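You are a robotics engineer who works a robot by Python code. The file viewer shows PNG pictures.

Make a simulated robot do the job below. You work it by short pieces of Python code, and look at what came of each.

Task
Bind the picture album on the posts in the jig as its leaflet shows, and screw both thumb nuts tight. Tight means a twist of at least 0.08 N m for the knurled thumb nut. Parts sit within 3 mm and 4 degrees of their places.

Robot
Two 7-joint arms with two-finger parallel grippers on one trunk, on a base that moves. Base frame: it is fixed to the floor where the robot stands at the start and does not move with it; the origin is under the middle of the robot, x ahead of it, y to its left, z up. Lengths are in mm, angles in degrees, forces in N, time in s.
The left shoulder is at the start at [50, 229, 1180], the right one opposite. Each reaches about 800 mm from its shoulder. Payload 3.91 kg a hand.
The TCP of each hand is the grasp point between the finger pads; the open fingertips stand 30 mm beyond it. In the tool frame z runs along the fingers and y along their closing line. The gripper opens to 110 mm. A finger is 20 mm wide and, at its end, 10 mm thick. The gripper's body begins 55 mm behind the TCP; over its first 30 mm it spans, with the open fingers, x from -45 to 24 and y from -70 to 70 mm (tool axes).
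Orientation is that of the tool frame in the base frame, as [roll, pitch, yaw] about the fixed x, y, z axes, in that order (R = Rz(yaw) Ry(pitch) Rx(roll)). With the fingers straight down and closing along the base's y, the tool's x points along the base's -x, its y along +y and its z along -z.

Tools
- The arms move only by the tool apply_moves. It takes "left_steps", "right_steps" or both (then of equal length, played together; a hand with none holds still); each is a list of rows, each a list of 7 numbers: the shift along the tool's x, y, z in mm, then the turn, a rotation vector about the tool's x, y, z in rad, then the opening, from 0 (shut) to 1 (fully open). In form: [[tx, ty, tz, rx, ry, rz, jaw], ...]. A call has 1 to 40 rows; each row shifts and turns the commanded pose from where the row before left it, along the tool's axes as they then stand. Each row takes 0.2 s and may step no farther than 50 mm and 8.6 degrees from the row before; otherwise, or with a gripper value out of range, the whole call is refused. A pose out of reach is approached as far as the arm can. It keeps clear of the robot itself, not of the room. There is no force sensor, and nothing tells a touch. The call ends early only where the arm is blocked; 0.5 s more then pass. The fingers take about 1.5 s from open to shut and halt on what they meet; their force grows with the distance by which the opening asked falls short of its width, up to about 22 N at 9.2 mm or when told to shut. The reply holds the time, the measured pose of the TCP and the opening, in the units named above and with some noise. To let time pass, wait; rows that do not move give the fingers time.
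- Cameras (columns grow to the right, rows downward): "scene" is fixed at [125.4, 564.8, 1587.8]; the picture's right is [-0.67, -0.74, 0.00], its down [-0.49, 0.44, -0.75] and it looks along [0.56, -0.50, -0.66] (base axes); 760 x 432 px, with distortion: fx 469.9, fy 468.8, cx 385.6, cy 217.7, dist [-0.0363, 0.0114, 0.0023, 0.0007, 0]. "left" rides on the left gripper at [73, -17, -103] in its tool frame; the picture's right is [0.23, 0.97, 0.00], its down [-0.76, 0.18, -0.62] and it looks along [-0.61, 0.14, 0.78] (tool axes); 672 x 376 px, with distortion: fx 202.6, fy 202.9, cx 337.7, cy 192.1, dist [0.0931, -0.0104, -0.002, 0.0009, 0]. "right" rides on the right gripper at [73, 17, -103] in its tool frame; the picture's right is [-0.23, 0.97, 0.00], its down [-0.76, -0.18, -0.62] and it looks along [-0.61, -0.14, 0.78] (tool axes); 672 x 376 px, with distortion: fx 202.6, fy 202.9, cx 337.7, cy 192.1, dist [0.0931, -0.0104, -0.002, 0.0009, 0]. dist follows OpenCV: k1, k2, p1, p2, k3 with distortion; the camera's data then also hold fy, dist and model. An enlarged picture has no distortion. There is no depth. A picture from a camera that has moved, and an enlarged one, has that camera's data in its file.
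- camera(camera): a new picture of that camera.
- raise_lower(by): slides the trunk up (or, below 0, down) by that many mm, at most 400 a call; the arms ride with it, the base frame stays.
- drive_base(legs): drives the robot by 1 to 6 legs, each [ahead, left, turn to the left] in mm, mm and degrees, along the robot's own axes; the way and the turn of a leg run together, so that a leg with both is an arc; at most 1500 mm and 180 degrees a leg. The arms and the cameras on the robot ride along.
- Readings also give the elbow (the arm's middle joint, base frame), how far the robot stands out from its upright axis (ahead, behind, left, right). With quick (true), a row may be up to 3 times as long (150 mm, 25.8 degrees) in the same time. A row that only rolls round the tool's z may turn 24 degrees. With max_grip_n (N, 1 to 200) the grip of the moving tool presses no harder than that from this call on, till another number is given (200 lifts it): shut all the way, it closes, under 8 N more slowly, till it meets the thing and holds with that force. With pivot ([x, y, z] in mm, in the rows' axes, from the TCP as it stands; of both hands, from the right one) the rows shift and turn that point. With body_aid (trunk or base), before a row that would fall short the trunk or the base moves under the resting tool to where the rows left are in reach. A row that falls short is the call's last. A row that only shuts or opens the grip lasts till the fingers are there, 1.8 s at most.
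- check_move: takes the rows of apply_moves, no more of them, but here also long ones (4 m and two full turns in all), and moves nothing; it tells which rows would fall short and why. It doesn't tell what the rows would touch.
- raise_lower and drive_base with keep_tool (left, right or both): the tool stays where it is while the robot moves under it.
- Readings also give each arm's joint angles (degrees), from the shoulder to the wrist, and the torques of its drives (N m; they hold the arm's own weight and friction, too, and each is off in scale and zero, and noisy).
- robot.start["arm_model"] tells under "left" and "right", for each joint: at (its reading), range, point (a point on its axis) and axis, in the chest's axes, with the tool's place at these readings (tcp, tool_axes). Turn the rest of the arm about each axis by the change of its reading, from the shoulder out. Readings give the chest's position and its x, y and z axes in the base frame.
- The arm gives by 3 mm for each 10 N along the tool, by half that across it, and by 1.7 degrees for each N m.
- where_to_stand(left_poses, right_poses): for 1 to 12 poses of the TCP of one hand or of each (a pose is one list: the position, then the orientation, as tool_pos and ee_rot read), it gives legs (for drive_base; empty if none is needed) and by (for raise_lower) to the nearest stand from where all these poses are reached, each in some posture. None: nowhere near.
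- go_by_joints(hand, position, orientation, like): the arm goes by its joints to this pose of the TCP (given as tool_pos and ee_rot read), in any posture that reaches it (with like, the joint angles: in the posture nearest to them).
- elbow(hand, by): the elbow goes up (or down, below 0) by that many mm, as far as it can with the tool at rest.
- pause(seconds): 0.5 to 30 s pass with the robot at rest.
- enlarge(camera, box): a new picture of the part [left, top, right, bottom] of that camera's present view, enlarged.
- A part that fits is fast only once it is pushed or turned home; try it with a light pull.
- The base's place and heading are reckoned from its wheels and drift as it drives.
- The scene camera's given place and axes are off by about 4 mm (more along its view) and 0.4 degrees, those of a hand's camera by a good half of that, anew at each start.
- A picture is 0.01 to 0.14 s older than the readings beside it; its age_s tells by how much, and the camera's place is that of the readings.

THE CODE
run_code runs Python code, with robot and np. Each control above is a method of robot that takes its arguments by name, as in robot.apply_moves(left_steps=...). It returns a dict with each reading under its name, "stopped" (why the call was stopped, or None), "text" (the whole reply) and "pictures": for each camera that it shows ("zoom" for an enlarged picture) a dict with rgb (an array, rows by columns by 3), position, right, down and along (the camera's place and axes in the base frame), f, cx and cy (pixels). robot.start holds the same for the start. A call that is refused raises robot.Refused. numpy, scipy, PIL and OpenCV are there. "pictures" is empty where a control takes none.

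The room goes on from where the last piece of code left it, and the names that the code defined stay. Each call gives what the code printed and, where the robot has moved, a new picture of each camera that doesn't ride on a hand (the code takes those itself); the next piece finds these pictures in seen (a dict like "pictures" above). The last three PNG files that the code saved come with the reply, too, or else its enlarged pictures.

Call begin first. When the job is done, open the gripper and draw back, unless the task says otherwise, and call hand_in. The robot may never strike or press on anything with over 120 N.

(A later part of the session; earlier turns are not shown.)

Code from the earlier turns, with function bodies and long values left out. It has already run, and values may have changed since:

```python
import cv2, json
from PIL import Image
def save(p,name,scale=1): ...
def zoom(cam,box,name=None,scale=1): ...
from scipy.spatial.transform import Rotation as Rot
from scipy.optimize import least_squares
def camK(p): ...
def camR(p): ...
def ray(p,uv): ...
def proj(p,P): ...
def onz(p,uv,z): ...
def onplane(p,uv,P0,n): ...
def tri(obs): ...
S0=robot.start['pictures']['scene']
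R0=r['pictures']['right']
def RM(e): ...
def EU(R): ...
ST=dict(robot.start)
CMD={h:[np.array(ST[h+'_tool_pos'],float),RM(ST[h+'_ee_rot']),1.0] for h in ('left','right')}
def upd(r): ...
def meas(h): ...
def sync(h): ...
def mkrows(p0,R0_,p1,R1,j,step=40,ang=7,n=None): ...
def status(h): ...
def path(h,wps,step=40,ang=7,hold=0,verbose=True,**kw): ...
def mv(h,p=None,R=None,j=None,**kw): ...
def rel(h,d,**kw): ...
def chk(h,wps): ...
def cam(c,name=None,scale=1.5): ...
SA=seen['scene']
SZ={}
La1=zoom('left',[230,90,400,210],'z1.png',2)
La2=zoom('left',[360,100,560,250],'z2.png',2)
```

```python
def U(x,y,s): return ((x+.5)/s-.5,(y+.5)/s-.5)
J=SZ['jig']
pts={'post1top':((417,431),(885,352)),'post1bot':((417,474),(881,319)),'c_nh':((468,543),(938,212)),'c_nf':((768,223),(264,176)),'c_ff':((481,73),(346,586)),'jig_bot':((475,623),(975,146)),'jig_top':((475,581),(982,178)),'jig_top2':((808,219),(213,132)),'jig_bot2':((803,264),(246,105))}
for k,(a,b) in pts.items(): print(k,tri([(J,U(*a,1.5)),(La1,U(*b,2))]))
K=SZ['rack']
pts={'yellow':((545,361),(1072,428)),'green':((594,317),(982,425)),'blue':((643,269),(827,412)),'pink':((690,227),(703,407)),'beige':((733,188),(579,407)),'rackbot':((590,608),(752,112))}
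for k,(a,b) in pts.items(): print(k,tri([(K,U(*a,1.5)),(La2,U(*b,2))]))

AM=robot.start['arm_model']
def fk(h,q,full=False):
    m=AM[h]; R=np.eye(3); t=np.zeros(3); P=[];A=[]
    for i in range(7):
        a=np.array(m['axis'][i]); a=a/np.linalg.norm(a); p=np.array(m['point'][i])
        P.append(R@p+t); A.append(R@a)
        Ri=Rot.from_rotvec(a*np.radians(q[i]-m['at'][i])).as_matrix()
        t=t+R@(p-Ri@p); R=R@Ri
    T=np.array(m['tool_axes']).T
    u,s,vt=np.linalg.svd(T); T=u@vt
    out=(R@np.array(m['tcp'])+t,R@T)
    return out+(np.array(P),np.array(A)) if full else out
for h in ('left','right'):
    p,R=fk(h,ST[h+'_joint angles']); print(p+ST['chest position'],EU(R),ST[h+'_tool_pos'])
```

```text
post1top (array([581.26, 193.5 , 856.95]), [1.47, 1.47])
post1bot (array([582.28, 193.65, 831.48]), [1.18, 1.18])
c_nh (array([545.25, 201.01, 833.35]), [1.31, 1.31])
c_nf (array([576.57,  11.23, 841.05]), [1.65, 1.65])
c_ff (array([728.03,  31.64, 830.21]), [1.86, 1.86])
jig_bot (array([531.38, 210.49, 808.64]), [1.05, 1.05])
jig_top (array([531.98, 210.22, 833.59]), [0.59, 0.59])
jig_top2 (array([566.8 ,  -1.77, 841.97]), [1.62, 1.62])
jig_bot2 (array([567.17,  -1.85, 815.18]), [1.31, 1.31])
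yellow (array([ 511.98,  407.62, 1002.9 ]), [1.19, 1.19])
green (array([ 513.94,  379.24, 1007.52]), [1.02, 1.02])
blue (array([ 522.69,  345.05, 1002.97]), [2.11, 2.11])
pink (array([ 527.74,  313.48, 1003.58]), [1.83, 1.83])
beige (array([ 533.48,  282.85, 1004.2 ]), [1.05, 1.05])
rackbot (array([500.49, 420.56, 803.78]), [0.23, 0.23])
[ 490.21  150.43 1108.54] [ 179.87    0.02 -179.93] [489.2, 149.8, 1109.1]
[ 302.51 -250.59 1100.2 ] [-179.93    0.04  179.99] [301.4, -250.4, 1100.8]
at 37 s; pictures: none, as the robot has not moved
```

```python
def path(h,wps,step=40,ang=7,hold=0,verbose=True,**kw):
    p,R,j=CMD[h]; rows=[]
    for w in wps:
        p1=p if w[0] is None else np.array(w[0],float)
        R1=R if len(w)<2 or w[1] is None else (np.array(w[1]) if np.ndim(w[1])==2 else RM(w[1]))
        j1=j if len(w)<3 or w[2] is None else w[2]
        rows+=mkrows(p,R,p1,R1,j1,step,ang); p,R,j=p1,R1,j1
    rows+=[[0,0,0,0,0,0,float(j)]]*hold
    for i in range(0,len(rows),40):
        r=upd(robot.apply_moves(**{h+'_steps':rows[i:i+40]},**kw))
        bad=[x for x in r['text'].split('\n') if 'out of reach' in x or 'block' in x or 'short' in x]
        if r['stopped'] or bad:
            print('STOPPED',r['stopped'],bad); CMD[h][2]=j; sync(h); status(h); return False
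    CMD[h]=[p,R,j]
    if verbose: status(h)
    return True
def Rz(a): return Rot.from_euler('z',a,degrees=True).as_matrix()
def Ry(a): return Rot.from_euler('y',a,degrees=True).as_matrix()
def Rx(a): return Rot.from_euler('x',a,degrees=True).as_matrix()
DOWN=RM([180,0,180])
mv('right',[380,-350,1050],Rz(-60)@DOWN)
mv('right',None,Rz(-90)@DOWN)
Rb=cam('right','r.png',2)
print(Rb['position'],Rb['along'])
mv('right',None,Rz(0)@DOWN)
mv('right',None,Ry(35)@DOWN)
Rc=cam('right','r2.png',2)
```

```text
t=39.1 right pos [ 378.5 -348.  1050.6] rot [-179.8   -0.1  119.8] w 110.0 err [-1.5  2.   0.6] [-0.01  0.22 -0.2 ] stop None
t=40.5 right pos [ 379.9 -348.8 1049. ] rot [-179.9    0.    89.8] w 110.0 err [-0.1  1.2 -1. ] [ 0.   0.1 -0.2] stop None
[ 396.9 -275.7 1151.7] [-0.15 -0.61 -0.78]
t=43.5 right pos [ 381.  -349.6 1050.4] rot [ 180.     0.1 -179.8] w 110.0 err [1.  0.4 0.4] [ 0.  -0.1  0.2] stop None
t=44.9 right pos [ 380.  -350.5 1049.3] rot [-180.   -34.8 -179.7] w 110.0 err [ 0.  -0.5 -0.7] [ 0.  -0.2  0.3] stop None
at 45 s; pictures: scene, r.png, r2.png
```

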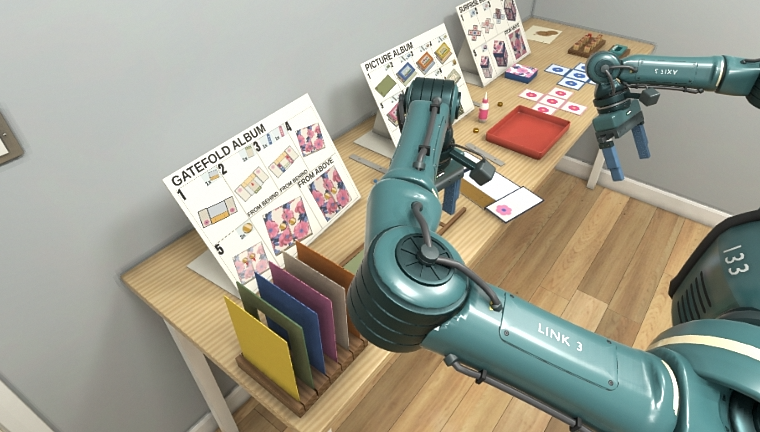

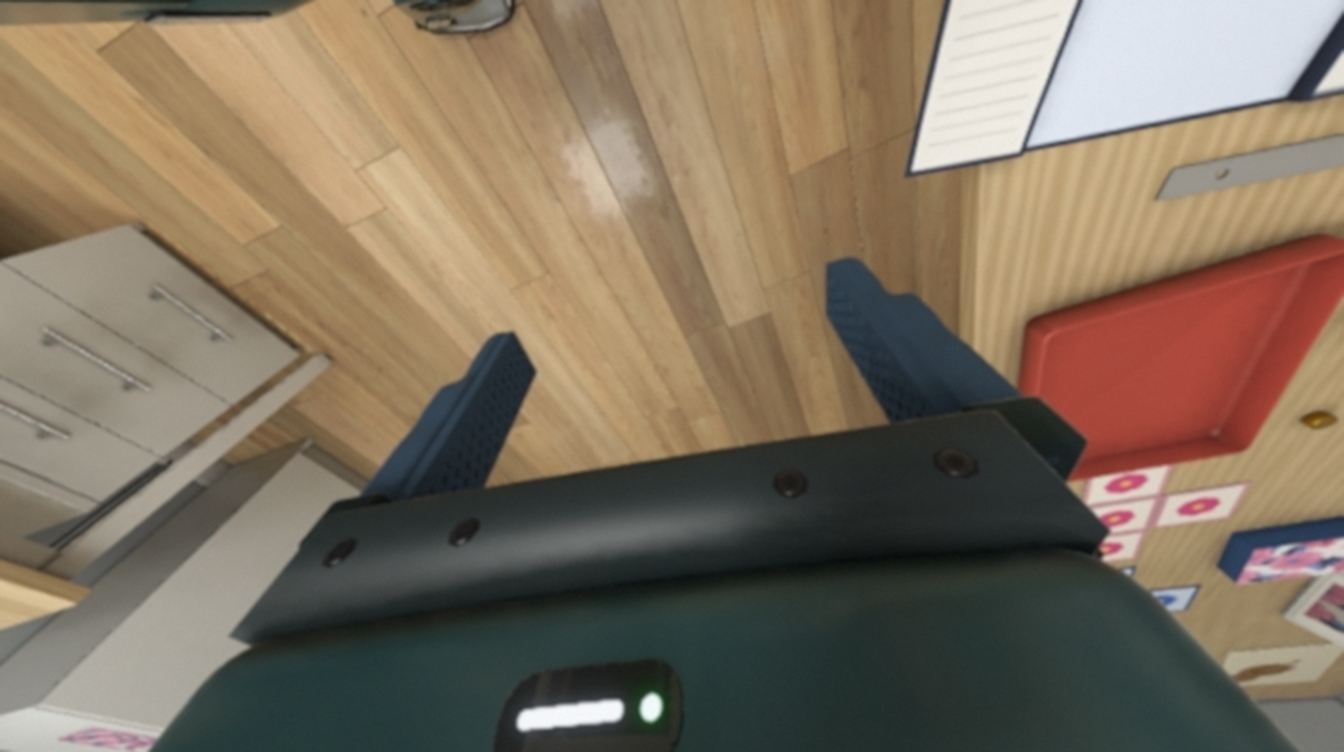

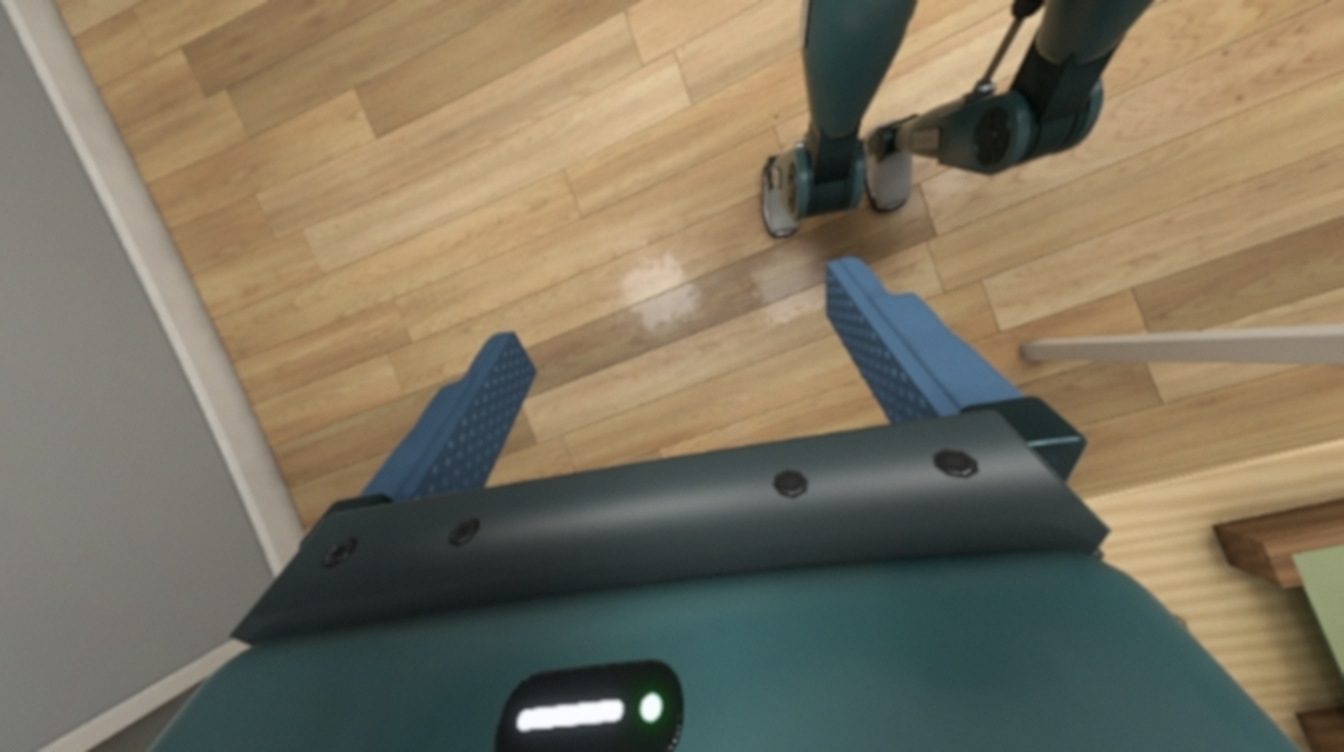

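```python
print(chk('right',[([330,-420,950],Ry(65)@DOWN)]))
mv('right',[330,-420,950],Rz(-20)@Ry(60)@DOWN)
Rd=cam('right','r2.png',2)
print(ST['right_joint angles'],ST['stands out'])
```

```text
every row is in reach
t=46.3 right pos [ 328.6 -420.8  948.6] rot [-179.8  -60.   159.6] w 110.0 err [-1.4 -0.8 -1.4] [-0.09  0.03 -0.23] stop None
[96.7, 60.5, -127.4, 72.3, -49.8, 115.7, -153.4] [537.0, 295.0, 450.0, 557.0]
at 46 s; pictures: scene, r2.png
```

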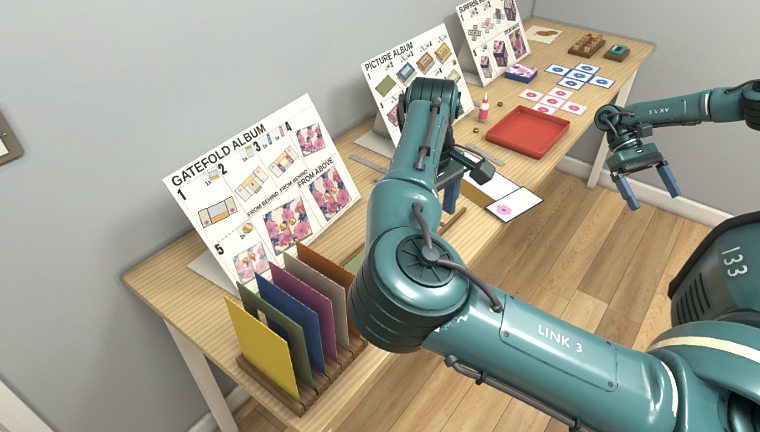

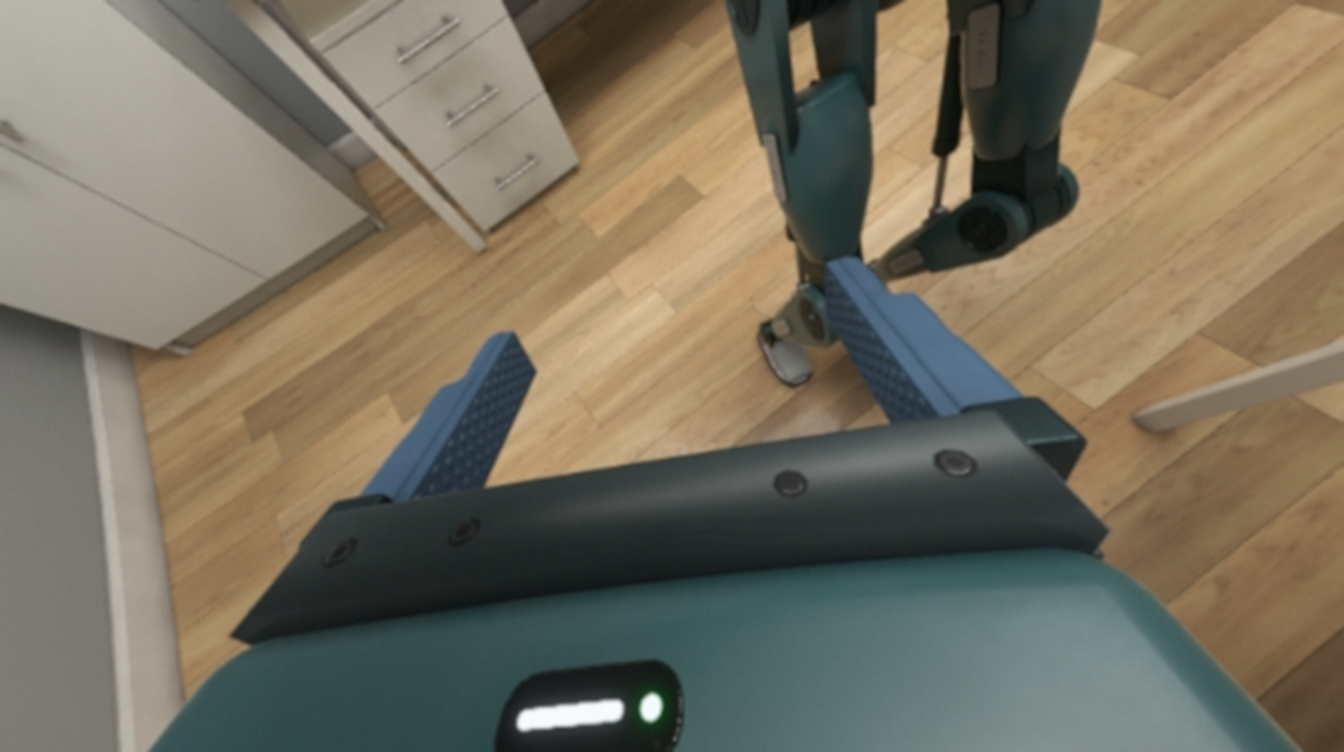

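```python
def chest():
    C=np.array(ST['chest axes'],float).T; u,s,vt=np.linalg.svd(C)
    return np.array(ST['chest position'],float),u@vt
def ik(h,p,R,q0,ch=None,wl=0.02,iters=60):
    c,C=ch if ch is not None else chest()
    pl=C.T@(np.array(p,float)-c); Rl=C.T@R
    rg=np.array(AM[h]['range']); lo,hi=rg[:,0]+1,rg[:,1]-1
    q0=np.clip(np.array(q0,float),lo+.1,hi-.1)
    def f(q):
        pp,RR=fk(h,q)
        m=np.maximum(0,15-np.minimum(q-lo,hi-q))
        return np.r_[pp-pl,Rot.from_matrix(RR@Rl.T).as_rotvec(degrees=True)*3,wl*(q-q0),0.05*m]
    s=least_squares(f,q0,bounds=(lo,hi),max_nfev=iters)
    return s.x,float(np.linalg.norm(s.fun[:6]))
def gbj(h,p,R,like=None):
    kw={} if like is None else {'like':[float(x) for x in like]}
    r=upd(robot.go_by_joints(hand=h,position=[float(x) for x in p],orientation=[float(x) for x in EU(R)],**kw))
    CMD[h][0]=np.array(p,float); CMD[h][1]=R; status(h); print(ST[h+'_joint angles'],ST[h+'_elbow'])
mv('right',[330,-330,1080],DOWN)
mv('left',[350,480,1130],DOWN)
print(ST['left_joint angles'])
q,e=ik('left',[350,480,1100],DOWN,[100,50,-90,90,100,-100,50]); print(q,e,fk('left',q,True)[2][3]+chest()[0])
gbj('left',[350,480,1100],DOWN,q)
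```

```text
t=48.6 right pos [ 329.1 -329.8 1078.6] rot [179.9   0.2 179.7] w 110.0 err [-0.9  0.2 -1.4] [ 0.1 -0.2 -0.3] stop None
t=50.9 left pos [ 353.2  475.  1123.3] rot [-179.8    0.2 -179.9] w 109.9 err [ 3.2 -5.  -6.7] [-0.2 -0.2  0.1] stop None
[-32.1, 93.7, 54.4, 102.7, 98.6, -110.7, 16.9]
[ 105.63   89.07  -85.61  103.88   95.24 -109.34   15.71] 0.009068996947233012 [  72.64  537.3  1188.97]
t=55.6 left pos [ 349.6  481.5 1100.3] rot [-180.     0.  -179.9] w 109.9 err [-0.4  1.5  0.3] [-0.  -0.   0.1] stop None
[-44.4, 91.2, 64.7, 104.0, 95.9, -109.5, 16.0] [73.2, 539.6, 1185.8]
at 56 s; pictures: scene
```

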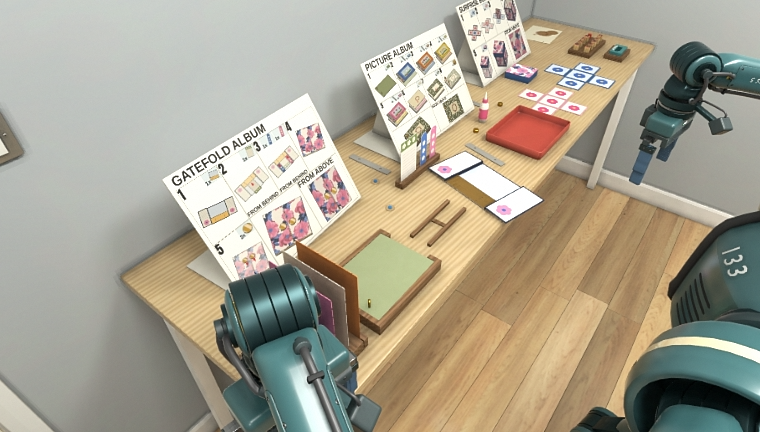

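```python
q,e=ik('left',[380,250,1100],DOWN,[100,40,-90,100,100,-100,50]); print(q,e,fk('left',q,True)[2][3]+chest()[0])
gbj('left',[380,250,1100],DOWN,q)
print(ST['text'])
```

```text
[ 107.48   60.96  -88.34  117.74  105.59 -100.89   58.39] 0.003859650140320799 [ 209.71  489.9  1228.07]
t=61.0 left pos [ 379.9  249.8 1100. ] rot [-179.9    0.  -180. ] w 109.9 err [-0.1 -0.2  0. ] [-0.1 -0.   0. ] stop None
[104.2, 60.8, -84.3, 117.6, 104.9, -102.6, 58.8] [211.2, 489.7, 1219.4]
time: 61.0
left_tool_pos: [379.9, 249.8, 1100.0]
left_ee_rot: [-179.9, 0.0, -180.0]
left_gripper_width: 109.9
left_joint angles: [104.2, 60.8, -84.3, 117.6, 104.9, -102.6, 58.8]
left_joint torques: [9.34, -1.69, 5.71, -1.48, 0.16, 0.04, 0.03]
left_elbow: [211.2, 489.7, 1219.4]
right_tool_pos: [329.0, -329.6, 1078.8]
right_ee_rot: [179.7, 0.0, 179.6]
right_gripper_width: 110.0
right_joint angles: [125.3, 80.1, -108.3, 126.5, -75.3, 99.6, -133.0]
right_joint torques: [4.22, -3.79, 3.83, -1.16, -0.02, -0.1, 0.03]
right_elbow: [113.1, -530.9, 1210.5]
trunk travel left (down, up): [-397.0, 106.0]
robot x, y, heading: [-0.4, -2.5, -0.2]
stands out: [427.0, 295.0, 553.0, 596.0]
chest position: [-0.8, -0.2, 1176.5]
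chest axes: [[1.0, 0.0, 0.0], [0.0, 1.0, -0.0001], [0.0, 0.0001, 1.0]]
at 61 s; pictures: scene
```

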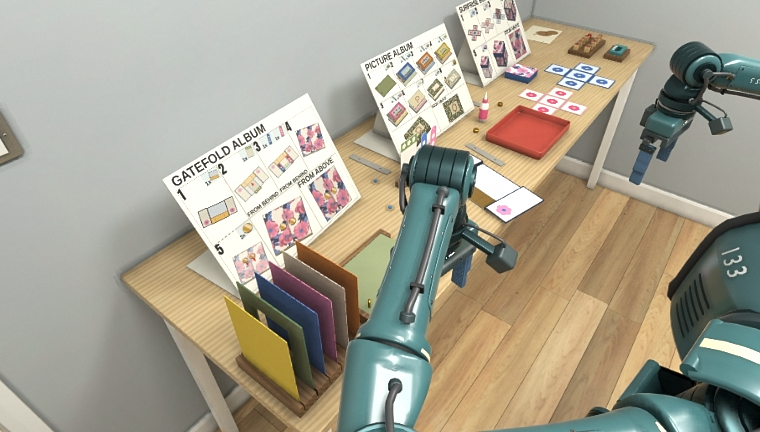

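```python
def drive(legs,**kw):
    rel0={}
    c,C=chest()
    for h in CMD:
        p,R=meas(h); rel0[h]=(CMD[h][0]-p,R.T@CMD[h][1])
    r=upd(robot.drive_base(legs=legs,**kw))
    for h in CMD: sync(h)
    print(r['stopped'],r['robot x, y, heading'],r['chest position'],np.degrees(np.arctan2(r['chest axes'][0][1],r['chest axes'][0][0])),[x for x in r['text'].split('\n') if ':' not in x])
    return r
r=drive([[0,0,9.3],[225,150,0]])
print(r['text'])
```

```text
None [199.2, 185.4, 9.5] [199.3, 188.3, 1176.1] 9.526374543071372 []
time: 64.0
left_tool_pos: [532.6, 497.2, 1099.4]
left_ee_rot: [-179.9, 0.0, -170.5]
left_gripper_width: 109.9
left_joint angles: [104.2, 60.8, -84.2, 117.7, 104.9, -102.6, 58.8]
left_joint torques: [9.96, -1.32, 5.77, -1.66, 0.07, 0.04, 0.02]
left_elbow: [328.7, 705.6, 1217.0]
right_tool_pos: [578.0, -82.1, 1079.3]
right_ee_rot: [179.8, 0.0, -170.9]
right_gripper_width: 110.0
right_joint angles: [125.3, 80.1, -108.3, 126.5, -75.3, 99.6, -133.0]
right_joint torques: [4.45, -3.28, 4.01, -1.16, 0.06, -0.13, 0.03]
right_elbow: [399.4, -317.8, 1212.4]
trunk travel left (down, up): [-396.0, 107.0]
robot x, y, heading: [199.2, 185.4, 9.5]
stands out: [427.0, 295.0, 553.0, 595.0]
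chest position: [199.3, 188.3, 1176.1]
chest axes: [[0.9862, 0.1655, -0.0003], [-0.1655, 0.9862, -0.0003], [0.0002, 0.0003, 1.0]]
at 64 s; pictures: scene
```

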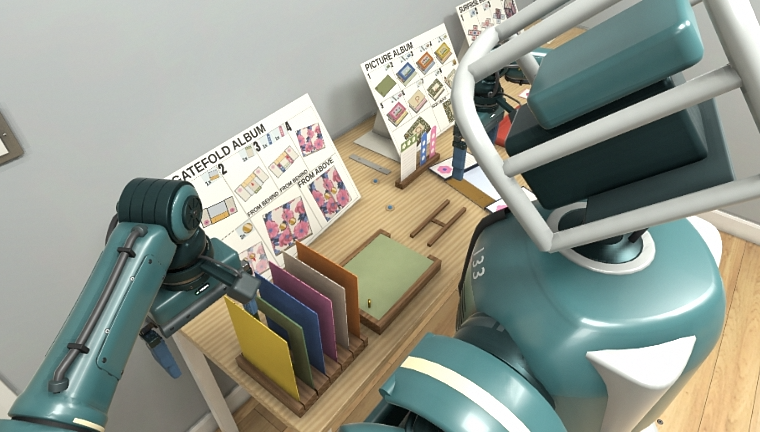

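```python
TH=9.3; T=Rz(TH)
def W(u,v,z): return T@np.array([u,v,z],float)
def TF(p): return T.T@np.array(p,float)
DT=T@DOWN
for k,uv in dict(gf_br=(361,198),pa_bl=(401,163),pa_br=(474,108),bm_l=(400,189),bm_r=(440,158),strip1a=(351,157),strip1b=(389,171),strip2a=(467,146),strip2b=(504,163),nut1=(476,132),nut2=(500,105),glue=(483,121),H1=(412,237),H2=(464,209),btn1=(389,208),btn2=(375,181),tray=(486,139),tray2=(538,159),edge1=(295,432),edge2=(550,170),tl=(122,272),sb_bl=(481,87)).items():
    print(k,TF(onz(SA,uv,808)))
# gatefold leaflet top right / top left from scene + start right cam
print(TF(tri([(S0,(164,180)),(R0,(921/1.5,470/1.5))])[0]),tri([(S0,(164,180)),(R0,(921/1.5,470/1.5))])[1])
for uv in [(690,637),(691,679),(1046,697)]: print(TF(onz(La1,U(*uv,2),810)))
```

```text
gf_br [ 868.17 -179.55  808.  ]
pa_bl [ 883.35 -374.92  808.  ]
pa_br [ 887.71 -798.29  808.  ]
bm_l [ 810.99 -274.69  808.  ]
bm_r [ 809.09 -467.28  808.  ]
strip1a [1017.87 -307.86  808.  ]
strip1b [ 885.95 -321.86  808.  ]
strip2a [ 780.8  -573.63  808.  ]
strip2b [ 649.16 -562.34  808.  ]
nut1 [ 801.21 -663.    808.  ]
nut2 [ 828.1  -874.64  808.  ]
glue [ 818.75 -738.85  808.  ]
H1 [ 674.54 -142.46  808.  ]
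H2 [ 631.46 -310.34  808.  ]
btn1 [ 784.81 -193.27  808.  ]
btn2 [ 886.91 -260.49  808.  ]
tray [ 755.4  -645.81  808.  ]
tray2 [ 580.42 -644.31  808.  ]
edge1 [549.52 358.68 808.  ]
edge2 [ 529.46 -613.67  808.  ]
tl [1116.99  354.7   808.  ]
sb_bl [ 950.55 -956.86  808.  ]
[ 978.25  245.56 1064.17] [0.94, 0.94]
[752.59  37.36 810.  ]
[774.23  37.96 810.  ]
[773.98 182.45 810.  ]
at 64 s; pictures: none, as the robot has not moved
```

```python
def snap(h,box=None,n=0):
    r=robot.camera(camera=h) if box is None else robot.enlarge(camera=h,box=[int(b) for b in box])
    p=dict(r['pictures'][h if box is None else 'zoom']); p['hand']=h
    return p
def boxaround(p,P,w):
    uv=proj(p,P).mean(0); hh=w*376/672
    return [uv[0]-w/2,uv[1]-hh/2,uv[0]+w/2,uv[1]+hh/2]
print(robot.camera(camera='left').keys())
print(chk('left',[(W(620,200,1080),DT),(W(620,60,1050),DT),(W(620,20,960),DT)]))
mv('right',W(520,-280,1080),DT)
path('left',[(W(620,200,1090),DT),(W(640,40,1060),DT)])
print(ST['left_joint angles'],TF(ST['left_elbow']))
p=cam('left','l.png',2)
z=snap('left',[200,40,500,208]); save(z,'z1.png',2); print({k:v for k,v in z.items() if k!='rgb'})
```

```text
dict_keys(['stopped', 'text', 'taken', 'pictures'])
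every row is in reach
t=65.0 right pos [ 559.1 -191.2 1076.7] rot [ 179.6    0.2 -170.8] w 110.0 err [ 0.69  1.09 -3.3 ] [ 0.43 -0.13 -0.1 ] stop None
t=67.8 left pos [ 622.3  141.2 1058.8] rot [ 180.     0.  -170.5] w 109.9 err [-2.82 -1.7  -1.2 ] [0.  0.  0.2] stop None
[101.0, -5.6, -89.3, 76.6, 100.7, -92.1, 82.4] [ 578.66  334.48 1233.6 ]
{'position': array([ 552.9,  111.6, 1161.8]), 'right': array([-0.38,  0.92, -0.  ]), 'down': array([0.72, 0.3 , 0.62]), 'along': array([ 0.58,  0.24, -0.78]), 'f': 474.5, 'cx': 310.9, 'cy': 339.6, 'age_s': 0.034, 'hand': 'left'}
at 68 s; pictures: scene, l.png, z1.png
```

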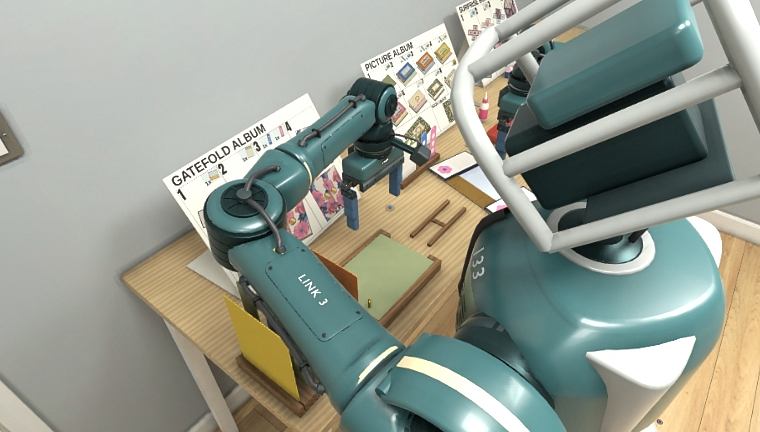

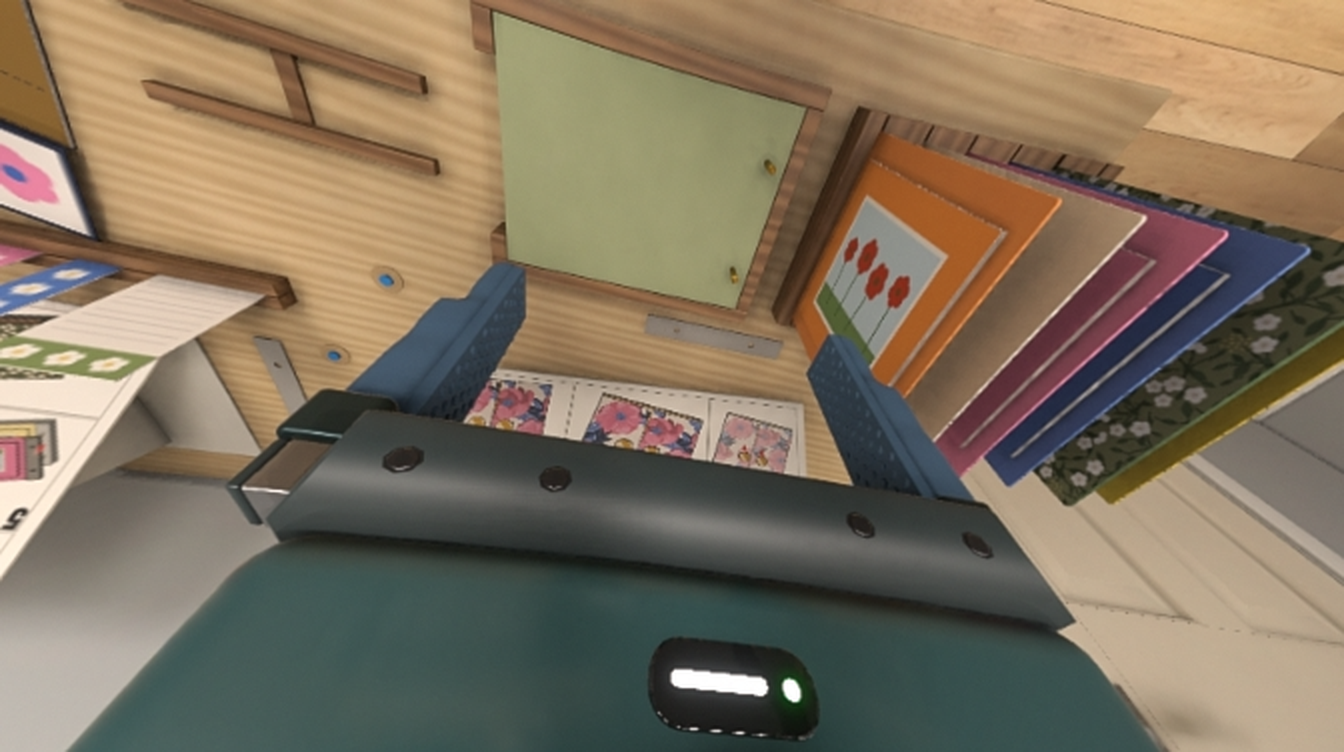

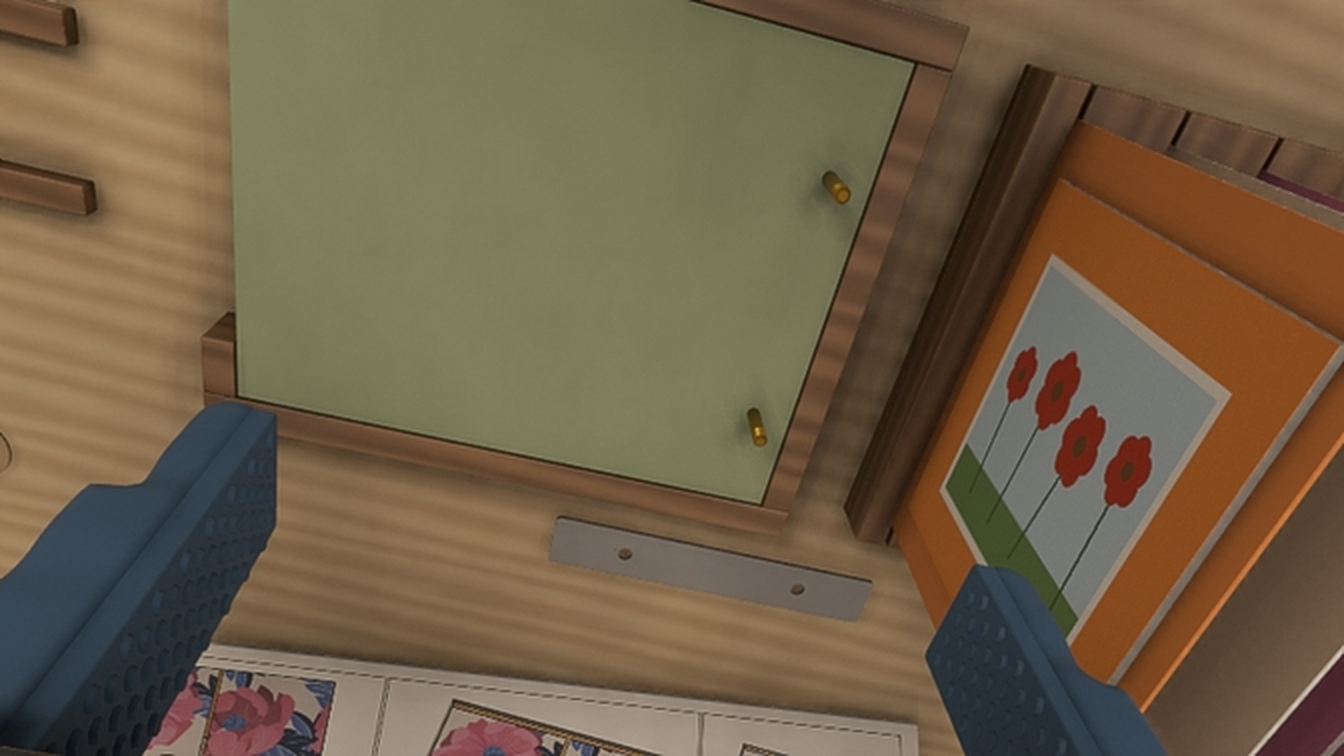

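```python
def avgpose(h,n=4):
    P=[];Rs=[]
    for i in range(n):
        upd(robot.pause(seconds=0.5)); p,R=meas(h); P.append(p); Rs.append(R)
    return np.mean(P,0),Rot.from_matrix(Rs).mean().as_matrix(),np.std(P,0)
def settle(h,n=3,it=2,tol=0.3,verbose=True,rot=True):
    for k in range(it+1):
        p,R,s=avgpose(h,n)
        e=CMD[h][0]-p; er=Rot.from_matrix(R.T@CMD[h][1]).as_rotvec()
        if (np.abs(e).max()<tol and np.degrees(np.abs(er).max())<0.15) or k==it: break
        if not rot: er=er*0
        upd(robot.apply_moves(**{h+'_steps':[[*map(float,R.T@e),*map(float,er),float(CMD[h][2])]]}))
    if verbose: print(h,'settled',k,'at',TF(p),'res',TF(-e),np.degrees(er),'noise',s)
    return p,R
settle('left'); settle('right')
for k,uv in dict(nh=(915,64),fh=(763,503),ff=(237,397),p1b=(829,180),p2b=(754,413)).items(): print(k,TF(onz(z,U(*uv,2),833)))
for k,uv in dict(h1=(625,553),h2=(797,589)).items(): print(k,TF(onz(z,U(*uv,2),810)))
for k,uv in dict(b1=(387,280),b2=(334,355),nf=(495,13),Hx=(284,52),Hy=(303,124)).items(): print(k,TF(onz(p,U(*uv,2),815 if k!='nf' else 833)))
for k,uv in dict(o1=(1053,254),o2=(1231,394),o3=(939,490),fl=(1080,446)).items(): print(k,TF(onplane(z,U(*uv,2),W(0,157,0),T[:,1])))
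```

```text
left settled 2 at [ 642.27   40.78 1060.2 ] res [2.27 0.78 0.2 ] [-0.1  0.   0.2] noise [0.05 0.05 0.  ]
right settled 2 at [ 520.29 -281.89 1081.1 ] res [ 0.29 -1.89  1.1 ] [0.  0.2 0.3] noise [0. 0. 0.]
nh [575.36 111.28 833.  ]
fh [721.45 113.48 833.  ]
ff [724.2  -83.31 833.  ]
p1b [609.86  97.83 833.  ]
p2b [687.65  98.77 833.  ]
h1 [768.7  70.  810. ]
h2 [769.24 147.96 810.  ]
b1 [ 777.   -189.09  815.  ]
b2 [ 873.84 -252.41  815.  ]
nf [577.53 -82.95 833.  ]
Hx [ 631.69 -214.36  815.  ]
Hy [ 669.86 -216.9   815.  ]
o1 [607.32 157.   874.79]
o2 [607.81 157.   976.48]
o3 [683.12 157.   875.45]
fl [637.82 157.   937.3 ]
at 79 s; pictures: scene
```

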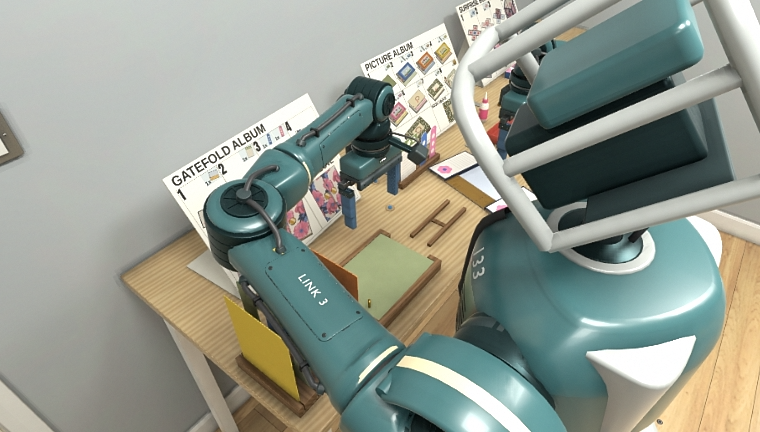

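```python
def raw(h,d,rv=(0,0,0),n=1,hold=0,j=None,**kw):
    # d, rv(deg) in table axes; no bookkeeping
    R=meas(h)[1]; j=CMD[h][2] if j is None else j
    t=R.T@T@np.array(d,float)/n; r=R.T@T@np.radians(np.array(rv,float))/n
    return upd(robot.apply_moves(**{h+'_steps':[[*map(float,t),*map(float,r),float(j)]]*n+[[0,0,0,0,0,0,float(j)]]*hold},**kw))
def tp(h): return TF(meas(h)[0])
def te(h,R0=None): return T.T@Rot.from_matrix(meas(h)[1]@(CMD[h][1] if R0 is None else R0).T).as_rotvec(degrees=True)
h='left'
print(tp(h))
for d in [(0,0,0),(0,0,0),(-.5,0,0),(-.5,0,0),(-.5,0,0),(-.5,0,0),(-.5,0,0),(-.5,0,0),(.5,0,0),(.5,0,0),(.5,0,0),(.5,0,0),(0,1,0),(0,1,0),(0,1,0),(0,-1,0),(0,-1,0),(0,-1,0),(0,0,1),(0,0,1),(0,0,-1),(0,0,-1)]:
    raw(h,d); a=tp(h); t=ST['time']; upd(robot.pause(seconds=1)); print(d,t,a,tp(h),te(h),ST['chest position'])
```

```text
[ 642.33   40.73 1060.2 ]
(0, 0, 0) 79.7 [ 642.33   40.73 1060.2 ] [ 642.33   40.73 1060.2 ] [-0.1 -0.   0.2] [199.5, 188.3, 1176.2]
(0, 0, 0) 81.0 [ 642.33   40.73 1060.2 ] [ 642.33   40.73 1060.2 ] [-0.1 -0.   0.2] [199.5, 188.3, 1176.2]
(-0.5, 0, 0) 82.4 [ 642.     39.98 1060.9 ] [ 642.11   40.06 1060.8 ] [-0.1 -0.   0.2] [199.5, 188.3, 1176.2]
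(-0.5, 0, 0) 83.7 [ 642.11   40.06 1060.8 ] [ 642.02   40.07 1060.8 ] [-0.1 -0.   0.2] [199.5, 188.3, 1176.2]
(-0.5, 0, 0) 85.2 [ 641.32   40.19 1061.7 ] [ 641.23   40.2  1061.7 ] [-0.1 -0.   0.2] [199.5, 188.3, 1176.2]
(-0.5, 0, 0) 86.7 [ 640.41   42.67 1062.6 ] [ 640.4    42.57 1062.6 ] [-0.1 -0.   0.2] [199.5, 188.3, 1176.2]
(-0.5, 0, 0) 88.0 [ 640.4    42.57 1062.6 ] [ 640.4    42.57 1062.6 ] [-0.1 -0.   0.2] [199.5, 188.3, 1176.2]
(-0.5, 0, 0) 89.3 [ 640.4    42.57 1062.6 ] [ 640.4    42.57 1062.6 ] [-0.1 -0.   0.2] [199.5, 188.3, 1176.2]
(0.5, 0, 0) 90.8 [ 641.65   41.55 1060.4 ] [ 641.67   41.65 1060.5 ] [-0.1 -0.   0.2] [199.5, 188.3, 1176.2]
(0.5, 0, 0) 92.1 [ 641.67   41.65 1060.5 ] [ 641.65   41.55 1060.5 ] [-0.1 -0.   0.2] [199.5, 188.3, 1176.2]
(0.5, 0, 0) 93.4 [ 641.65   41.55 1060.5 ] [ 641.67   41.65 1060.5 ] [-0.1 -0.   0.2] [199.5, 188.3, 1176.2]
(0.5, 0, 0) 95.0 [ 641.68   41.75 1059.4 ] [ 641.58   41.77 1059.4 ] [-0.1 -0.   0.2] [199.5, 188.3, 1176.2]
(0, 1, 0) 96.4 [ 641.34   40.89 1060.4 ] [ 641.32   40.8  1060.4 ] [-0.1 -0.   0.2] [199.5, 188.3, 1176.2]
(0, 1, 0) 97.9 [ 641.56   42.88 1060.2 ] [ 641.66   42.87 1060.1 ] [-0.1 -0.   0.2] [199.5, 188.3, 1176.2]
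(0, 1, 0) 99.4 [ 641.81   43.15 1061.4 ] [ 641.81   43.15 1061.4 ] [-0.1 -0.   0.2] [199.5, 188.3, 1176.2]
(0, -1, 0) 100.7 [ 641.81   43.15 1061.3 ] [ 642.83   43.79 1061.4 ] [-0.1 -0.   0.2] [199.5, 188.3, 1176.2]
(0, -1, 0) 102.2 [ 644.33   41.22 1062.2 ] [ 644.33   41.22 1062.1 ] [-0.1 -0.   0.2] [199.5, 188.3, 1176.2]
(0, -1, 0) 103.6 [ 642.24   40.85 1061.6 ] [ 642.13   40.77 1061.6 ] [-0.1 -0.   0.2] [199.5, 188.3, 1176.2]
(0, 0, 1) 105.1 [ 642.96   41.54 1062.9 ] [ 642.96   41.54 1063.1 ] [-0.1 -0.   0.2] [199.5, 188.3, 1176.2]
(0, 0, 1) 106.4 [ 642.96   41.54 1063.  ] [ 642.96   41.54 1063.  ] [-0.1 -0.   0.2] [199.5, 188.3, 1176.2]
(0, 0, -1) 107.7 [ 642.96   41.54 1063.1 ] [ 642.96   41.54 1063.1 ] [-0.1 -0.   0.2] [199.5, 188.3, 1176.2]
(0, 0, -1) 109.3 [ 642.58   42.31 1061.  ] [ 642.58   42.31 1061.  ] [-0.1 -0.   0.2] [199.5, 188.3, 1176.2]
at 110 s; pictures: scene
```

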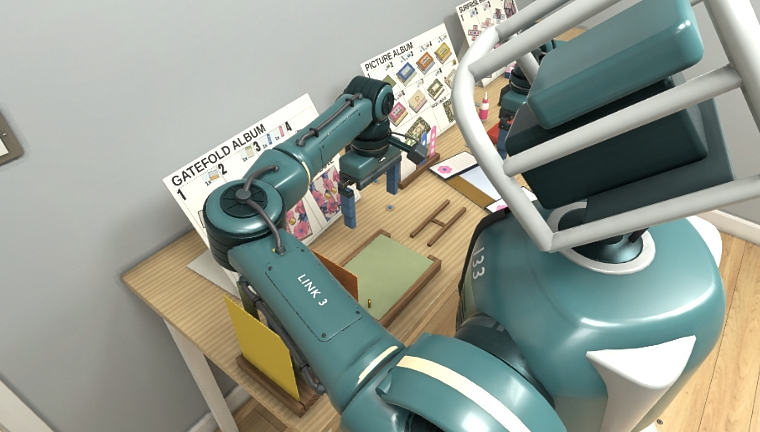

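```python
def gray(p): return cv2.cvtColor(p['rgb'],cv2.COLOR_RGB2GRAY).astype(np.float32)
def ortho(p,C,e1,e2,w,hh,res):
    # picture of plane through C spanned by e1 (columns), e2 (rows); w,hh in mm
    nx,ny=int(w/res)|1,int(hh/res)|1
    a,b=np.meshgrid((np.arange(nx)-nx//2)*res,(np.arange(ny)-ny//2)*res)
    P=np.array(C)[None]+a.reshape(-1,1)*np.array(e1)[None]+b.reshape(-1,1)*np.array(e2)[None]
    Pc=(P-np.array(p['position']))@camR(p).T
    x,y=Pc[:,0]/Pc[:,2],Pc[:,1]/Pc[:,2]
    if 'dist' in p:
        k1,k2,p1,p2,k3=p['dist']; r2=x*x+y*y; s=1+k1*r2+k2*r2*r2+k3*r2**3
        x,y=x*s+2*p1*x*y+p2*(r2+2*x*x),y*s+p1*(r2+2*y*y)+2*p2*x*y
    mx=(p['f']*x+p['cx']).reshape(ny,nx).astype(np.float32); my=(p.get('fy',p['f'])*y+p['cy']).reshape(ny,nx).astype(np.float32)
    mx[(Pc[:,2]<=0).reshape(ny,nx)]=-100
    return cv2.remap(p['rgb'],mx,my,cv2.INTER_CUBIC)
def match(img,tmpl):
    r=cv2.matchTemplate(img.astype(np.float32),tmpl.astype(np.float32),cv2.TM_CCOEFF_NORMED)
    _,m,_,(x,y)=cv2.minMaxLoc(r); dx=dy=0
    if 0<x<r.shape[1]-1: dx=.5*(r[y,x-1]-r[y,x+1])/(r[y,x-1]-2*r[y,x]+r[y,x+1])
    if 0<y<r.shape[0]-1: dy=.5*(r[y-1,x]-r[y+1,x])/(r[y-1,x]-2*r[y,x]+r[y+1,x])
    return x+dx-(r.shape[1]-1)/2,y+dy-(r.shape[0]-1)/2,m
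eu,ev,ez=T[:,0],T[:,1],T[:,2]
p=cam('left'); C=W(577.5,-83,833); box=boxaround(p,C,112); box[1]=max(0,box[1]); box[3]=box[1]+63
z0=snap('left',box); save(z0,'z1.png')
t0=ortho(z0,C,-ev,-eu,16,16,.1)
p0=tp('left'); cum=np.zeros(3)
for d in [(0,0,0),(-.5,0,0),(-.5,0,0),(-.5,0,0),(-.5,0,0),(-.5,0,0),(-.5,0,0),(.5,0,0),(.5,0,0),(.5,0,0),(.5,0,0),(.25,0,0),(.25,0,0),(0,1,0),(0,1,0),(0,1,0),(0,-1,0),(0,-1,0),(0,-.3,0),(0,-.3,0)]:
    raw('left',d,hold=2); cum+=d
    z=snap('left',box); zz=dict(z0); zz['rgb']=z['rgb']
    dx,dy,m=match(ortho(zz,C,-ev,-eu,28,28,.1),t0)
    print(cum,'read',tp('left')-p0,'campos',TF(z['position']-z0['position']),'seen',np.array([dy*.1,dx*.1]),round(m,2))
```

```text
[0. 0. 0.] read [0. 0. 0.] campos [-0.1   0.02  0.  ] seen [ 0. -0.] 1.0
[-0.5  0.   0. ] read [0. 0. 0.] campos [-0.1   0.02  0.  ] seen [-0.01 -0.01] 1.0
[-1.  0.  0.] read [0. 0. 0.] campos [-0.1   0.02  0.  ] seen [0. 0.] 1.0
[-1.5  0.   0. ] read [-1.33 -0.69 -1.3 ] campos [-2.4   1.41 -1.8 ] seen [-0.41  1.23] 0.98
[-2.  0.  0.] read [-1.23 -0.1  -1.7 ] campos [-2.63  0.63 -2.  ] seen [-0.19  0.65] 0.93
[-2.5  0.   0. ] read [-1.23 -0.1  -1.7 ] campos [-2.63  0.63 -2.  ] seen [-0.16  0.63] 0.93
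[-3.  0.  0.] read [-0.49 -0.53  0.4 ] campos [-2.81  0.16 -0.2 ] seen [-0.07  0.23] 0.93
[-2.5  0.   0. ] read [-0.59 -0.51  0.3 ] campos [-2.91  0.17 -0.3 ] seen [-0.09  0.28] 0.93
[-2.  0.  0.] read [-0.59 -0.51  0.3 ] campos [-2.91  0.17 -0.3 ] seen [-0.09  0.29] 0.93
[-1.5  0.   0. ] read [-0.59 -0.51  0.3 ] campos [-2.91  0.17 -0.3 ] seen [-0.09  0.3 ] 0.93
[-1.  0.  0.] read [-0.59 -0.51  0.3 ] campos [-2.91  0.17 -0.3 ] seen [-0.09  0.3 ] 0.93
[-0.75  0.    0.  ] read [-0.75 -0.89  1.1 ] campos [-1.86  1.01 -0.1 ] seen [-0.33  0.92] 0.98
[-0.5  0.   0. ] read [-0.74 -0.79  1.1 ] campos [-1.75  1.1  -0.1 ] seen [-0.34  0.95] 0.98
[-0.5  1.   0. ] read [-1.68 -0.33  2.7 ] campos [-1.91  1.93 -0.3 ] seen [-0.35  1.25] 0.95
[-0.5  2.   0. ] read [-0.88  1.46  0.7 ] campos [-2.21  3.81 -0.4 ] seen [-0.38  2.18] 0.98
[-0.5  3.   0. ] read [-1.19  1.41  1.1 ] campos [0.29 3.6  0.3 ] seen [-0.7   2.98] 1.0
[-0.5  2.   0. ] read [-0.09  1.94  1.5 ] campos [-1.22  2.43  1.6 ] seen [-0.51  2.27] 0.96
[-0.5  1.   0. ] read [-1.66 -0.23  1.2 ] campos [-1.83  2.43 -0.4 ] seen [-0.46  1.13] 0.97
[-0.5  0.7  0. ] read [-1.23 -0.71 -0.4 ] campos [-0.96  1.58 -0.5 ] seen [-0.13  0.66] 1.0
[-0.5  0.4  0. ] read [-1.35 -0.79 -0.3 ] campos [-1.06  1.59 -0.5 ] seen [-0.15  0.57] 1.0
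at 124 s; pictures: scene, z1.png
```

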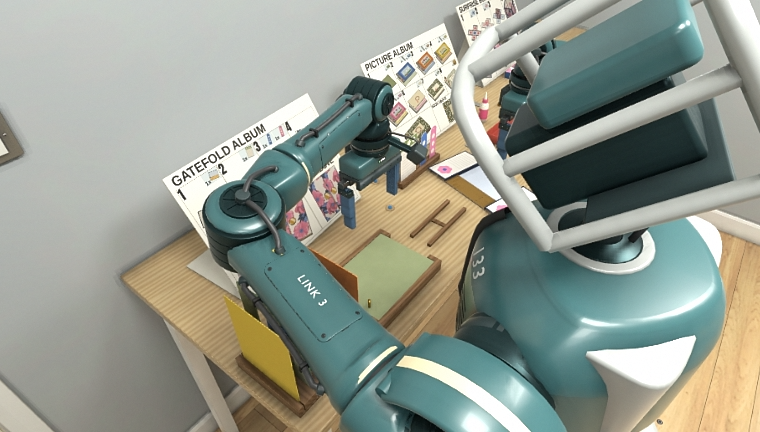

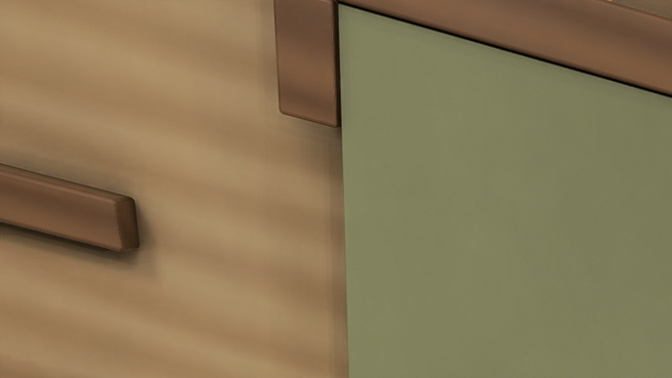

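```python
HZ=(-ev,-eu); VT=(-eu,-ez); lf=np.cos(np.radians(23))*ez+np.sin(np.radians(23))*eu; LFp=(-ev,-lf)
LM={'nh':(W(575.4,111.3,833),HZ,14),'fh':(W(721.5,113.5,833),HZ,14),'ff':(W(724,-83,833),HZ,14),'nf':(W(577.5,-83,833),HZ,14),
 'h1':(W(768.7,70,810),HZ,12),'h2':(W(769.2,148,810),HZ,12),'b1':(W(777,-189,813),HZ,14),'b2':(W(874,-252.4,813),HZ,14),
 'o1':(W(607.3,157,874.8),VT,16),'o2':(W(607.8,157,976.5),VT,16),'o3':(W(683,157,875.5),VT,16),'fl':(W(637.8,157,937.3),VT,26)}
for i,v in enumerate([-120,-20,40,140]): LM['L%d'%i]=(W(868,v,808)+lf*55,LFp,40)
def inview(p,P,m=8):
    Pc=camR(p)@(P-np.array(p['position']))
    if Pc[2]<20: return False
    u,v=proj(p,P)[0]
    if not(m<u<672-m and m<v<376-m): return False
    if p.get('hand')=='right': u=675-u
    if 120<u<540 and v>195+(u-180)*0.15: return False
    return v<260
def fitbox(b):
    w,hh=b[2]-b[0],b[3]-b[1]; x=min(max(b[0],0),672-w); y=min(max(b[1],0),376-hh)
    return [x,y,x+w,y+hh]
def zoomat(p,P,w=112): return snap(p['hand'],fitbox(boxaround(p,P,w)))
STOPS=[]
def stop(h,names=None):
    upd(robot.pause(seconds=0.5)); p=snap(h); d={'hand':h,'full':p,'pose':meas(h),'z':{}}
    for k,(P,ax,s) in LM.items():
        if (names is None or k in names) and inview(p,P): d['z'][k]=zoomat(p,P)
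    STOPS.append(d); print(len(STOPS)-1,list(d['z'])); return d
sync('left')
poses=[((600,40,1060),DT),((560,20,1000),DT),((620,-10,950),DT),((640,0,950),T@Rz(45)@DOWN),((650,-20,980),T@Rz(80)@DOWN),((640,-20,1000),T@Rz(30)@Ry(20)@DOWN),((640,0,1000),T@Rz(-45)@DOWN),((660,0,1040),T@Rz(-70)@DOWN),((600,0,1000),T@Ry(-20)@DOWN),((620,10,1040),T@Ry(25)@DOWN)]
print(chk('left',[(W(*a),R) for a,R in poses]))
```

```text
every row is in reach
at 124 s; pictures: scene
```

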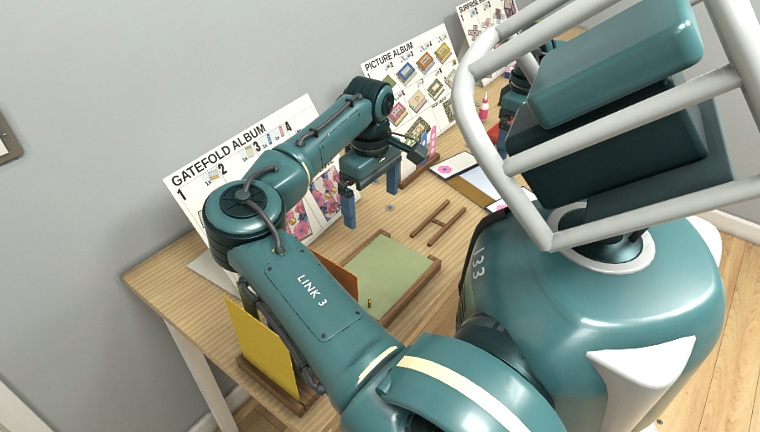

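```python
for a,R in poses:
    if not mv('left',W(*a),R): break
    stop('left')
def sheet(ims,cols,name,labels=None):
    hh=max(i.shape[0] for i in ims); w=max(i.shape[1] for i in ims); rows=(len(ims)+cols-1)//cols
    S=np.zeros((rows*hh,cols*w,3),np.uint8)
    for k,i in enumerate(ims):
        y,x=(k//cols)*hh,(k%cols)*w; S[y:y+i.shape[0],x:x+i.shape[1]]=i
        if labels: cv2.putText(S,str(labels[k]),(x+2,y+12),0,.4,(255,255,0),1)
    Image.fromarray(S).save(name)
ims=[]
for d in STOPS:
    for k,(P,ax,s) in LM.items():
        ims.append(ortho(d['z'][k],P,*ax,s*2,s*2,s*2/90) if k in d['z'] else np.zeros((91,91,3),np.uint8))
sheet(ims,len(LM),'s.png')
```

```text
t=125.2 left pos [ 587.8  135.7 1060.9] rot [ 179.8    0.  -170.5] w 109.9 err [ 2.15 -0.74  0.9 ] [0.2  0.03 0.2 ] stop None
0 ['nh', 'fh', 'ff', 'nf', 'h1', 'h2', 'b1', 'b2', 'o1', 'o2', 'o3', 'fl']
t=126.5 left pos [ 550.7  110.7 1001.1] rot [ 179.7   -0.1 -170.5] w 109.9 err [1.29 0.46 1.1 ] [0.28 0.15 0.2 ] stop None
1 ['nh', 'fh', 'ff', 'nf', 'h1', 'h2', 'b1', 'o1', 'o2', 'o3', 'fl']
t=128.1 left pos [613.8  90.8 949.3] rot [ 179.6   -0.2 -170.5] w 109.9 err [ 0.33  0.47 -0.7 ] [0.36 0.26 0.2 ] stop None
2 ['nh', 'fh', 'ff', 'nf', 'h1', 'h2', 'b1', 'o1', 'o2', 'o3', 'fl']
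t=130.4 left pos [633.5 104.3 950.2] rot [ 179.6    0.1 -125.5] w 109.9 err [1.91 0.87 0.2 ] [0.31 0.27 0.2 ] stop None
3 ['nh', 'fh', 'ff', 'h1', 'o1', 'L0']
t=132.4 left pos [645.8  87.1 980.2] rot [-179.9    0.2  -90.8] w 109.9 err [1.11 1.79 0.2 ] [ 0.2 -0.1 -0.1] stop None
4 ['nh', 'fh', 'ff', 'nf', 'h1', 'h2', 'L1', 'L2']
t=134.9 left pos [ 635.3   82.7 1000.2] rot [ 179.9  -19.9 -140.8] w 109.9 err [ 0.48 -0.99  0.2 ] [ 0.14 -0.02 -0.13] stop None
5 ['nh', 'ff', 'nf', 'b1', 'b2', 'o1']
t=138.0 left pos [ 633.1  103.5 1001.1] rot [180.   -0.4 144.4] w 109.9 err [1.51 0.07 1.1 ] [0.23 0.33 0.1 ] stop None
6 ['fh', 'ff', 'nf', 'h1', 'h2', 'o3', 'L2', 'L3']
t=139.7 left pos [ 652.6  107.8 1037.7] rot [-179.9   -0.2  119.2] w 109.9 err [ 1.28  1.14 -2.3 ] [ 0.13  0.18 -0.1 ] stop None
7 ['fh', 'ff', 'nf', 'h1', 'h2', 'b1', 'L0', 'L1', 'L2', 'L3']
t=142.8 left pos [592.4  97.5 999.7] rot [ 179.7   20.1 -170.7] w 109.9 err [ 0.29  0.54 -0.3 ] [ 0.29 -0.05  0.1 ] stop None
8 ['nh', 'fh', 'ff', 'h1', 'h2', 'b1', 'b2', 'o1', 'o2', 'o3', 'fl', 'L0', 'L1', 'L2', 'L3']
t=145.2 left pos [ 612.7  108.8 1042.2] rot [-180.   -25.2 -171. ] w 109.9 err [ 2.47 -1.26  2.2 ] [-0.03  0.2  -0.3 ] stop None
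9 ['nh', 'nf', 'o1', 'o2', 'o3', 'fl']
at 146 s; pictures: scene, s.png
```

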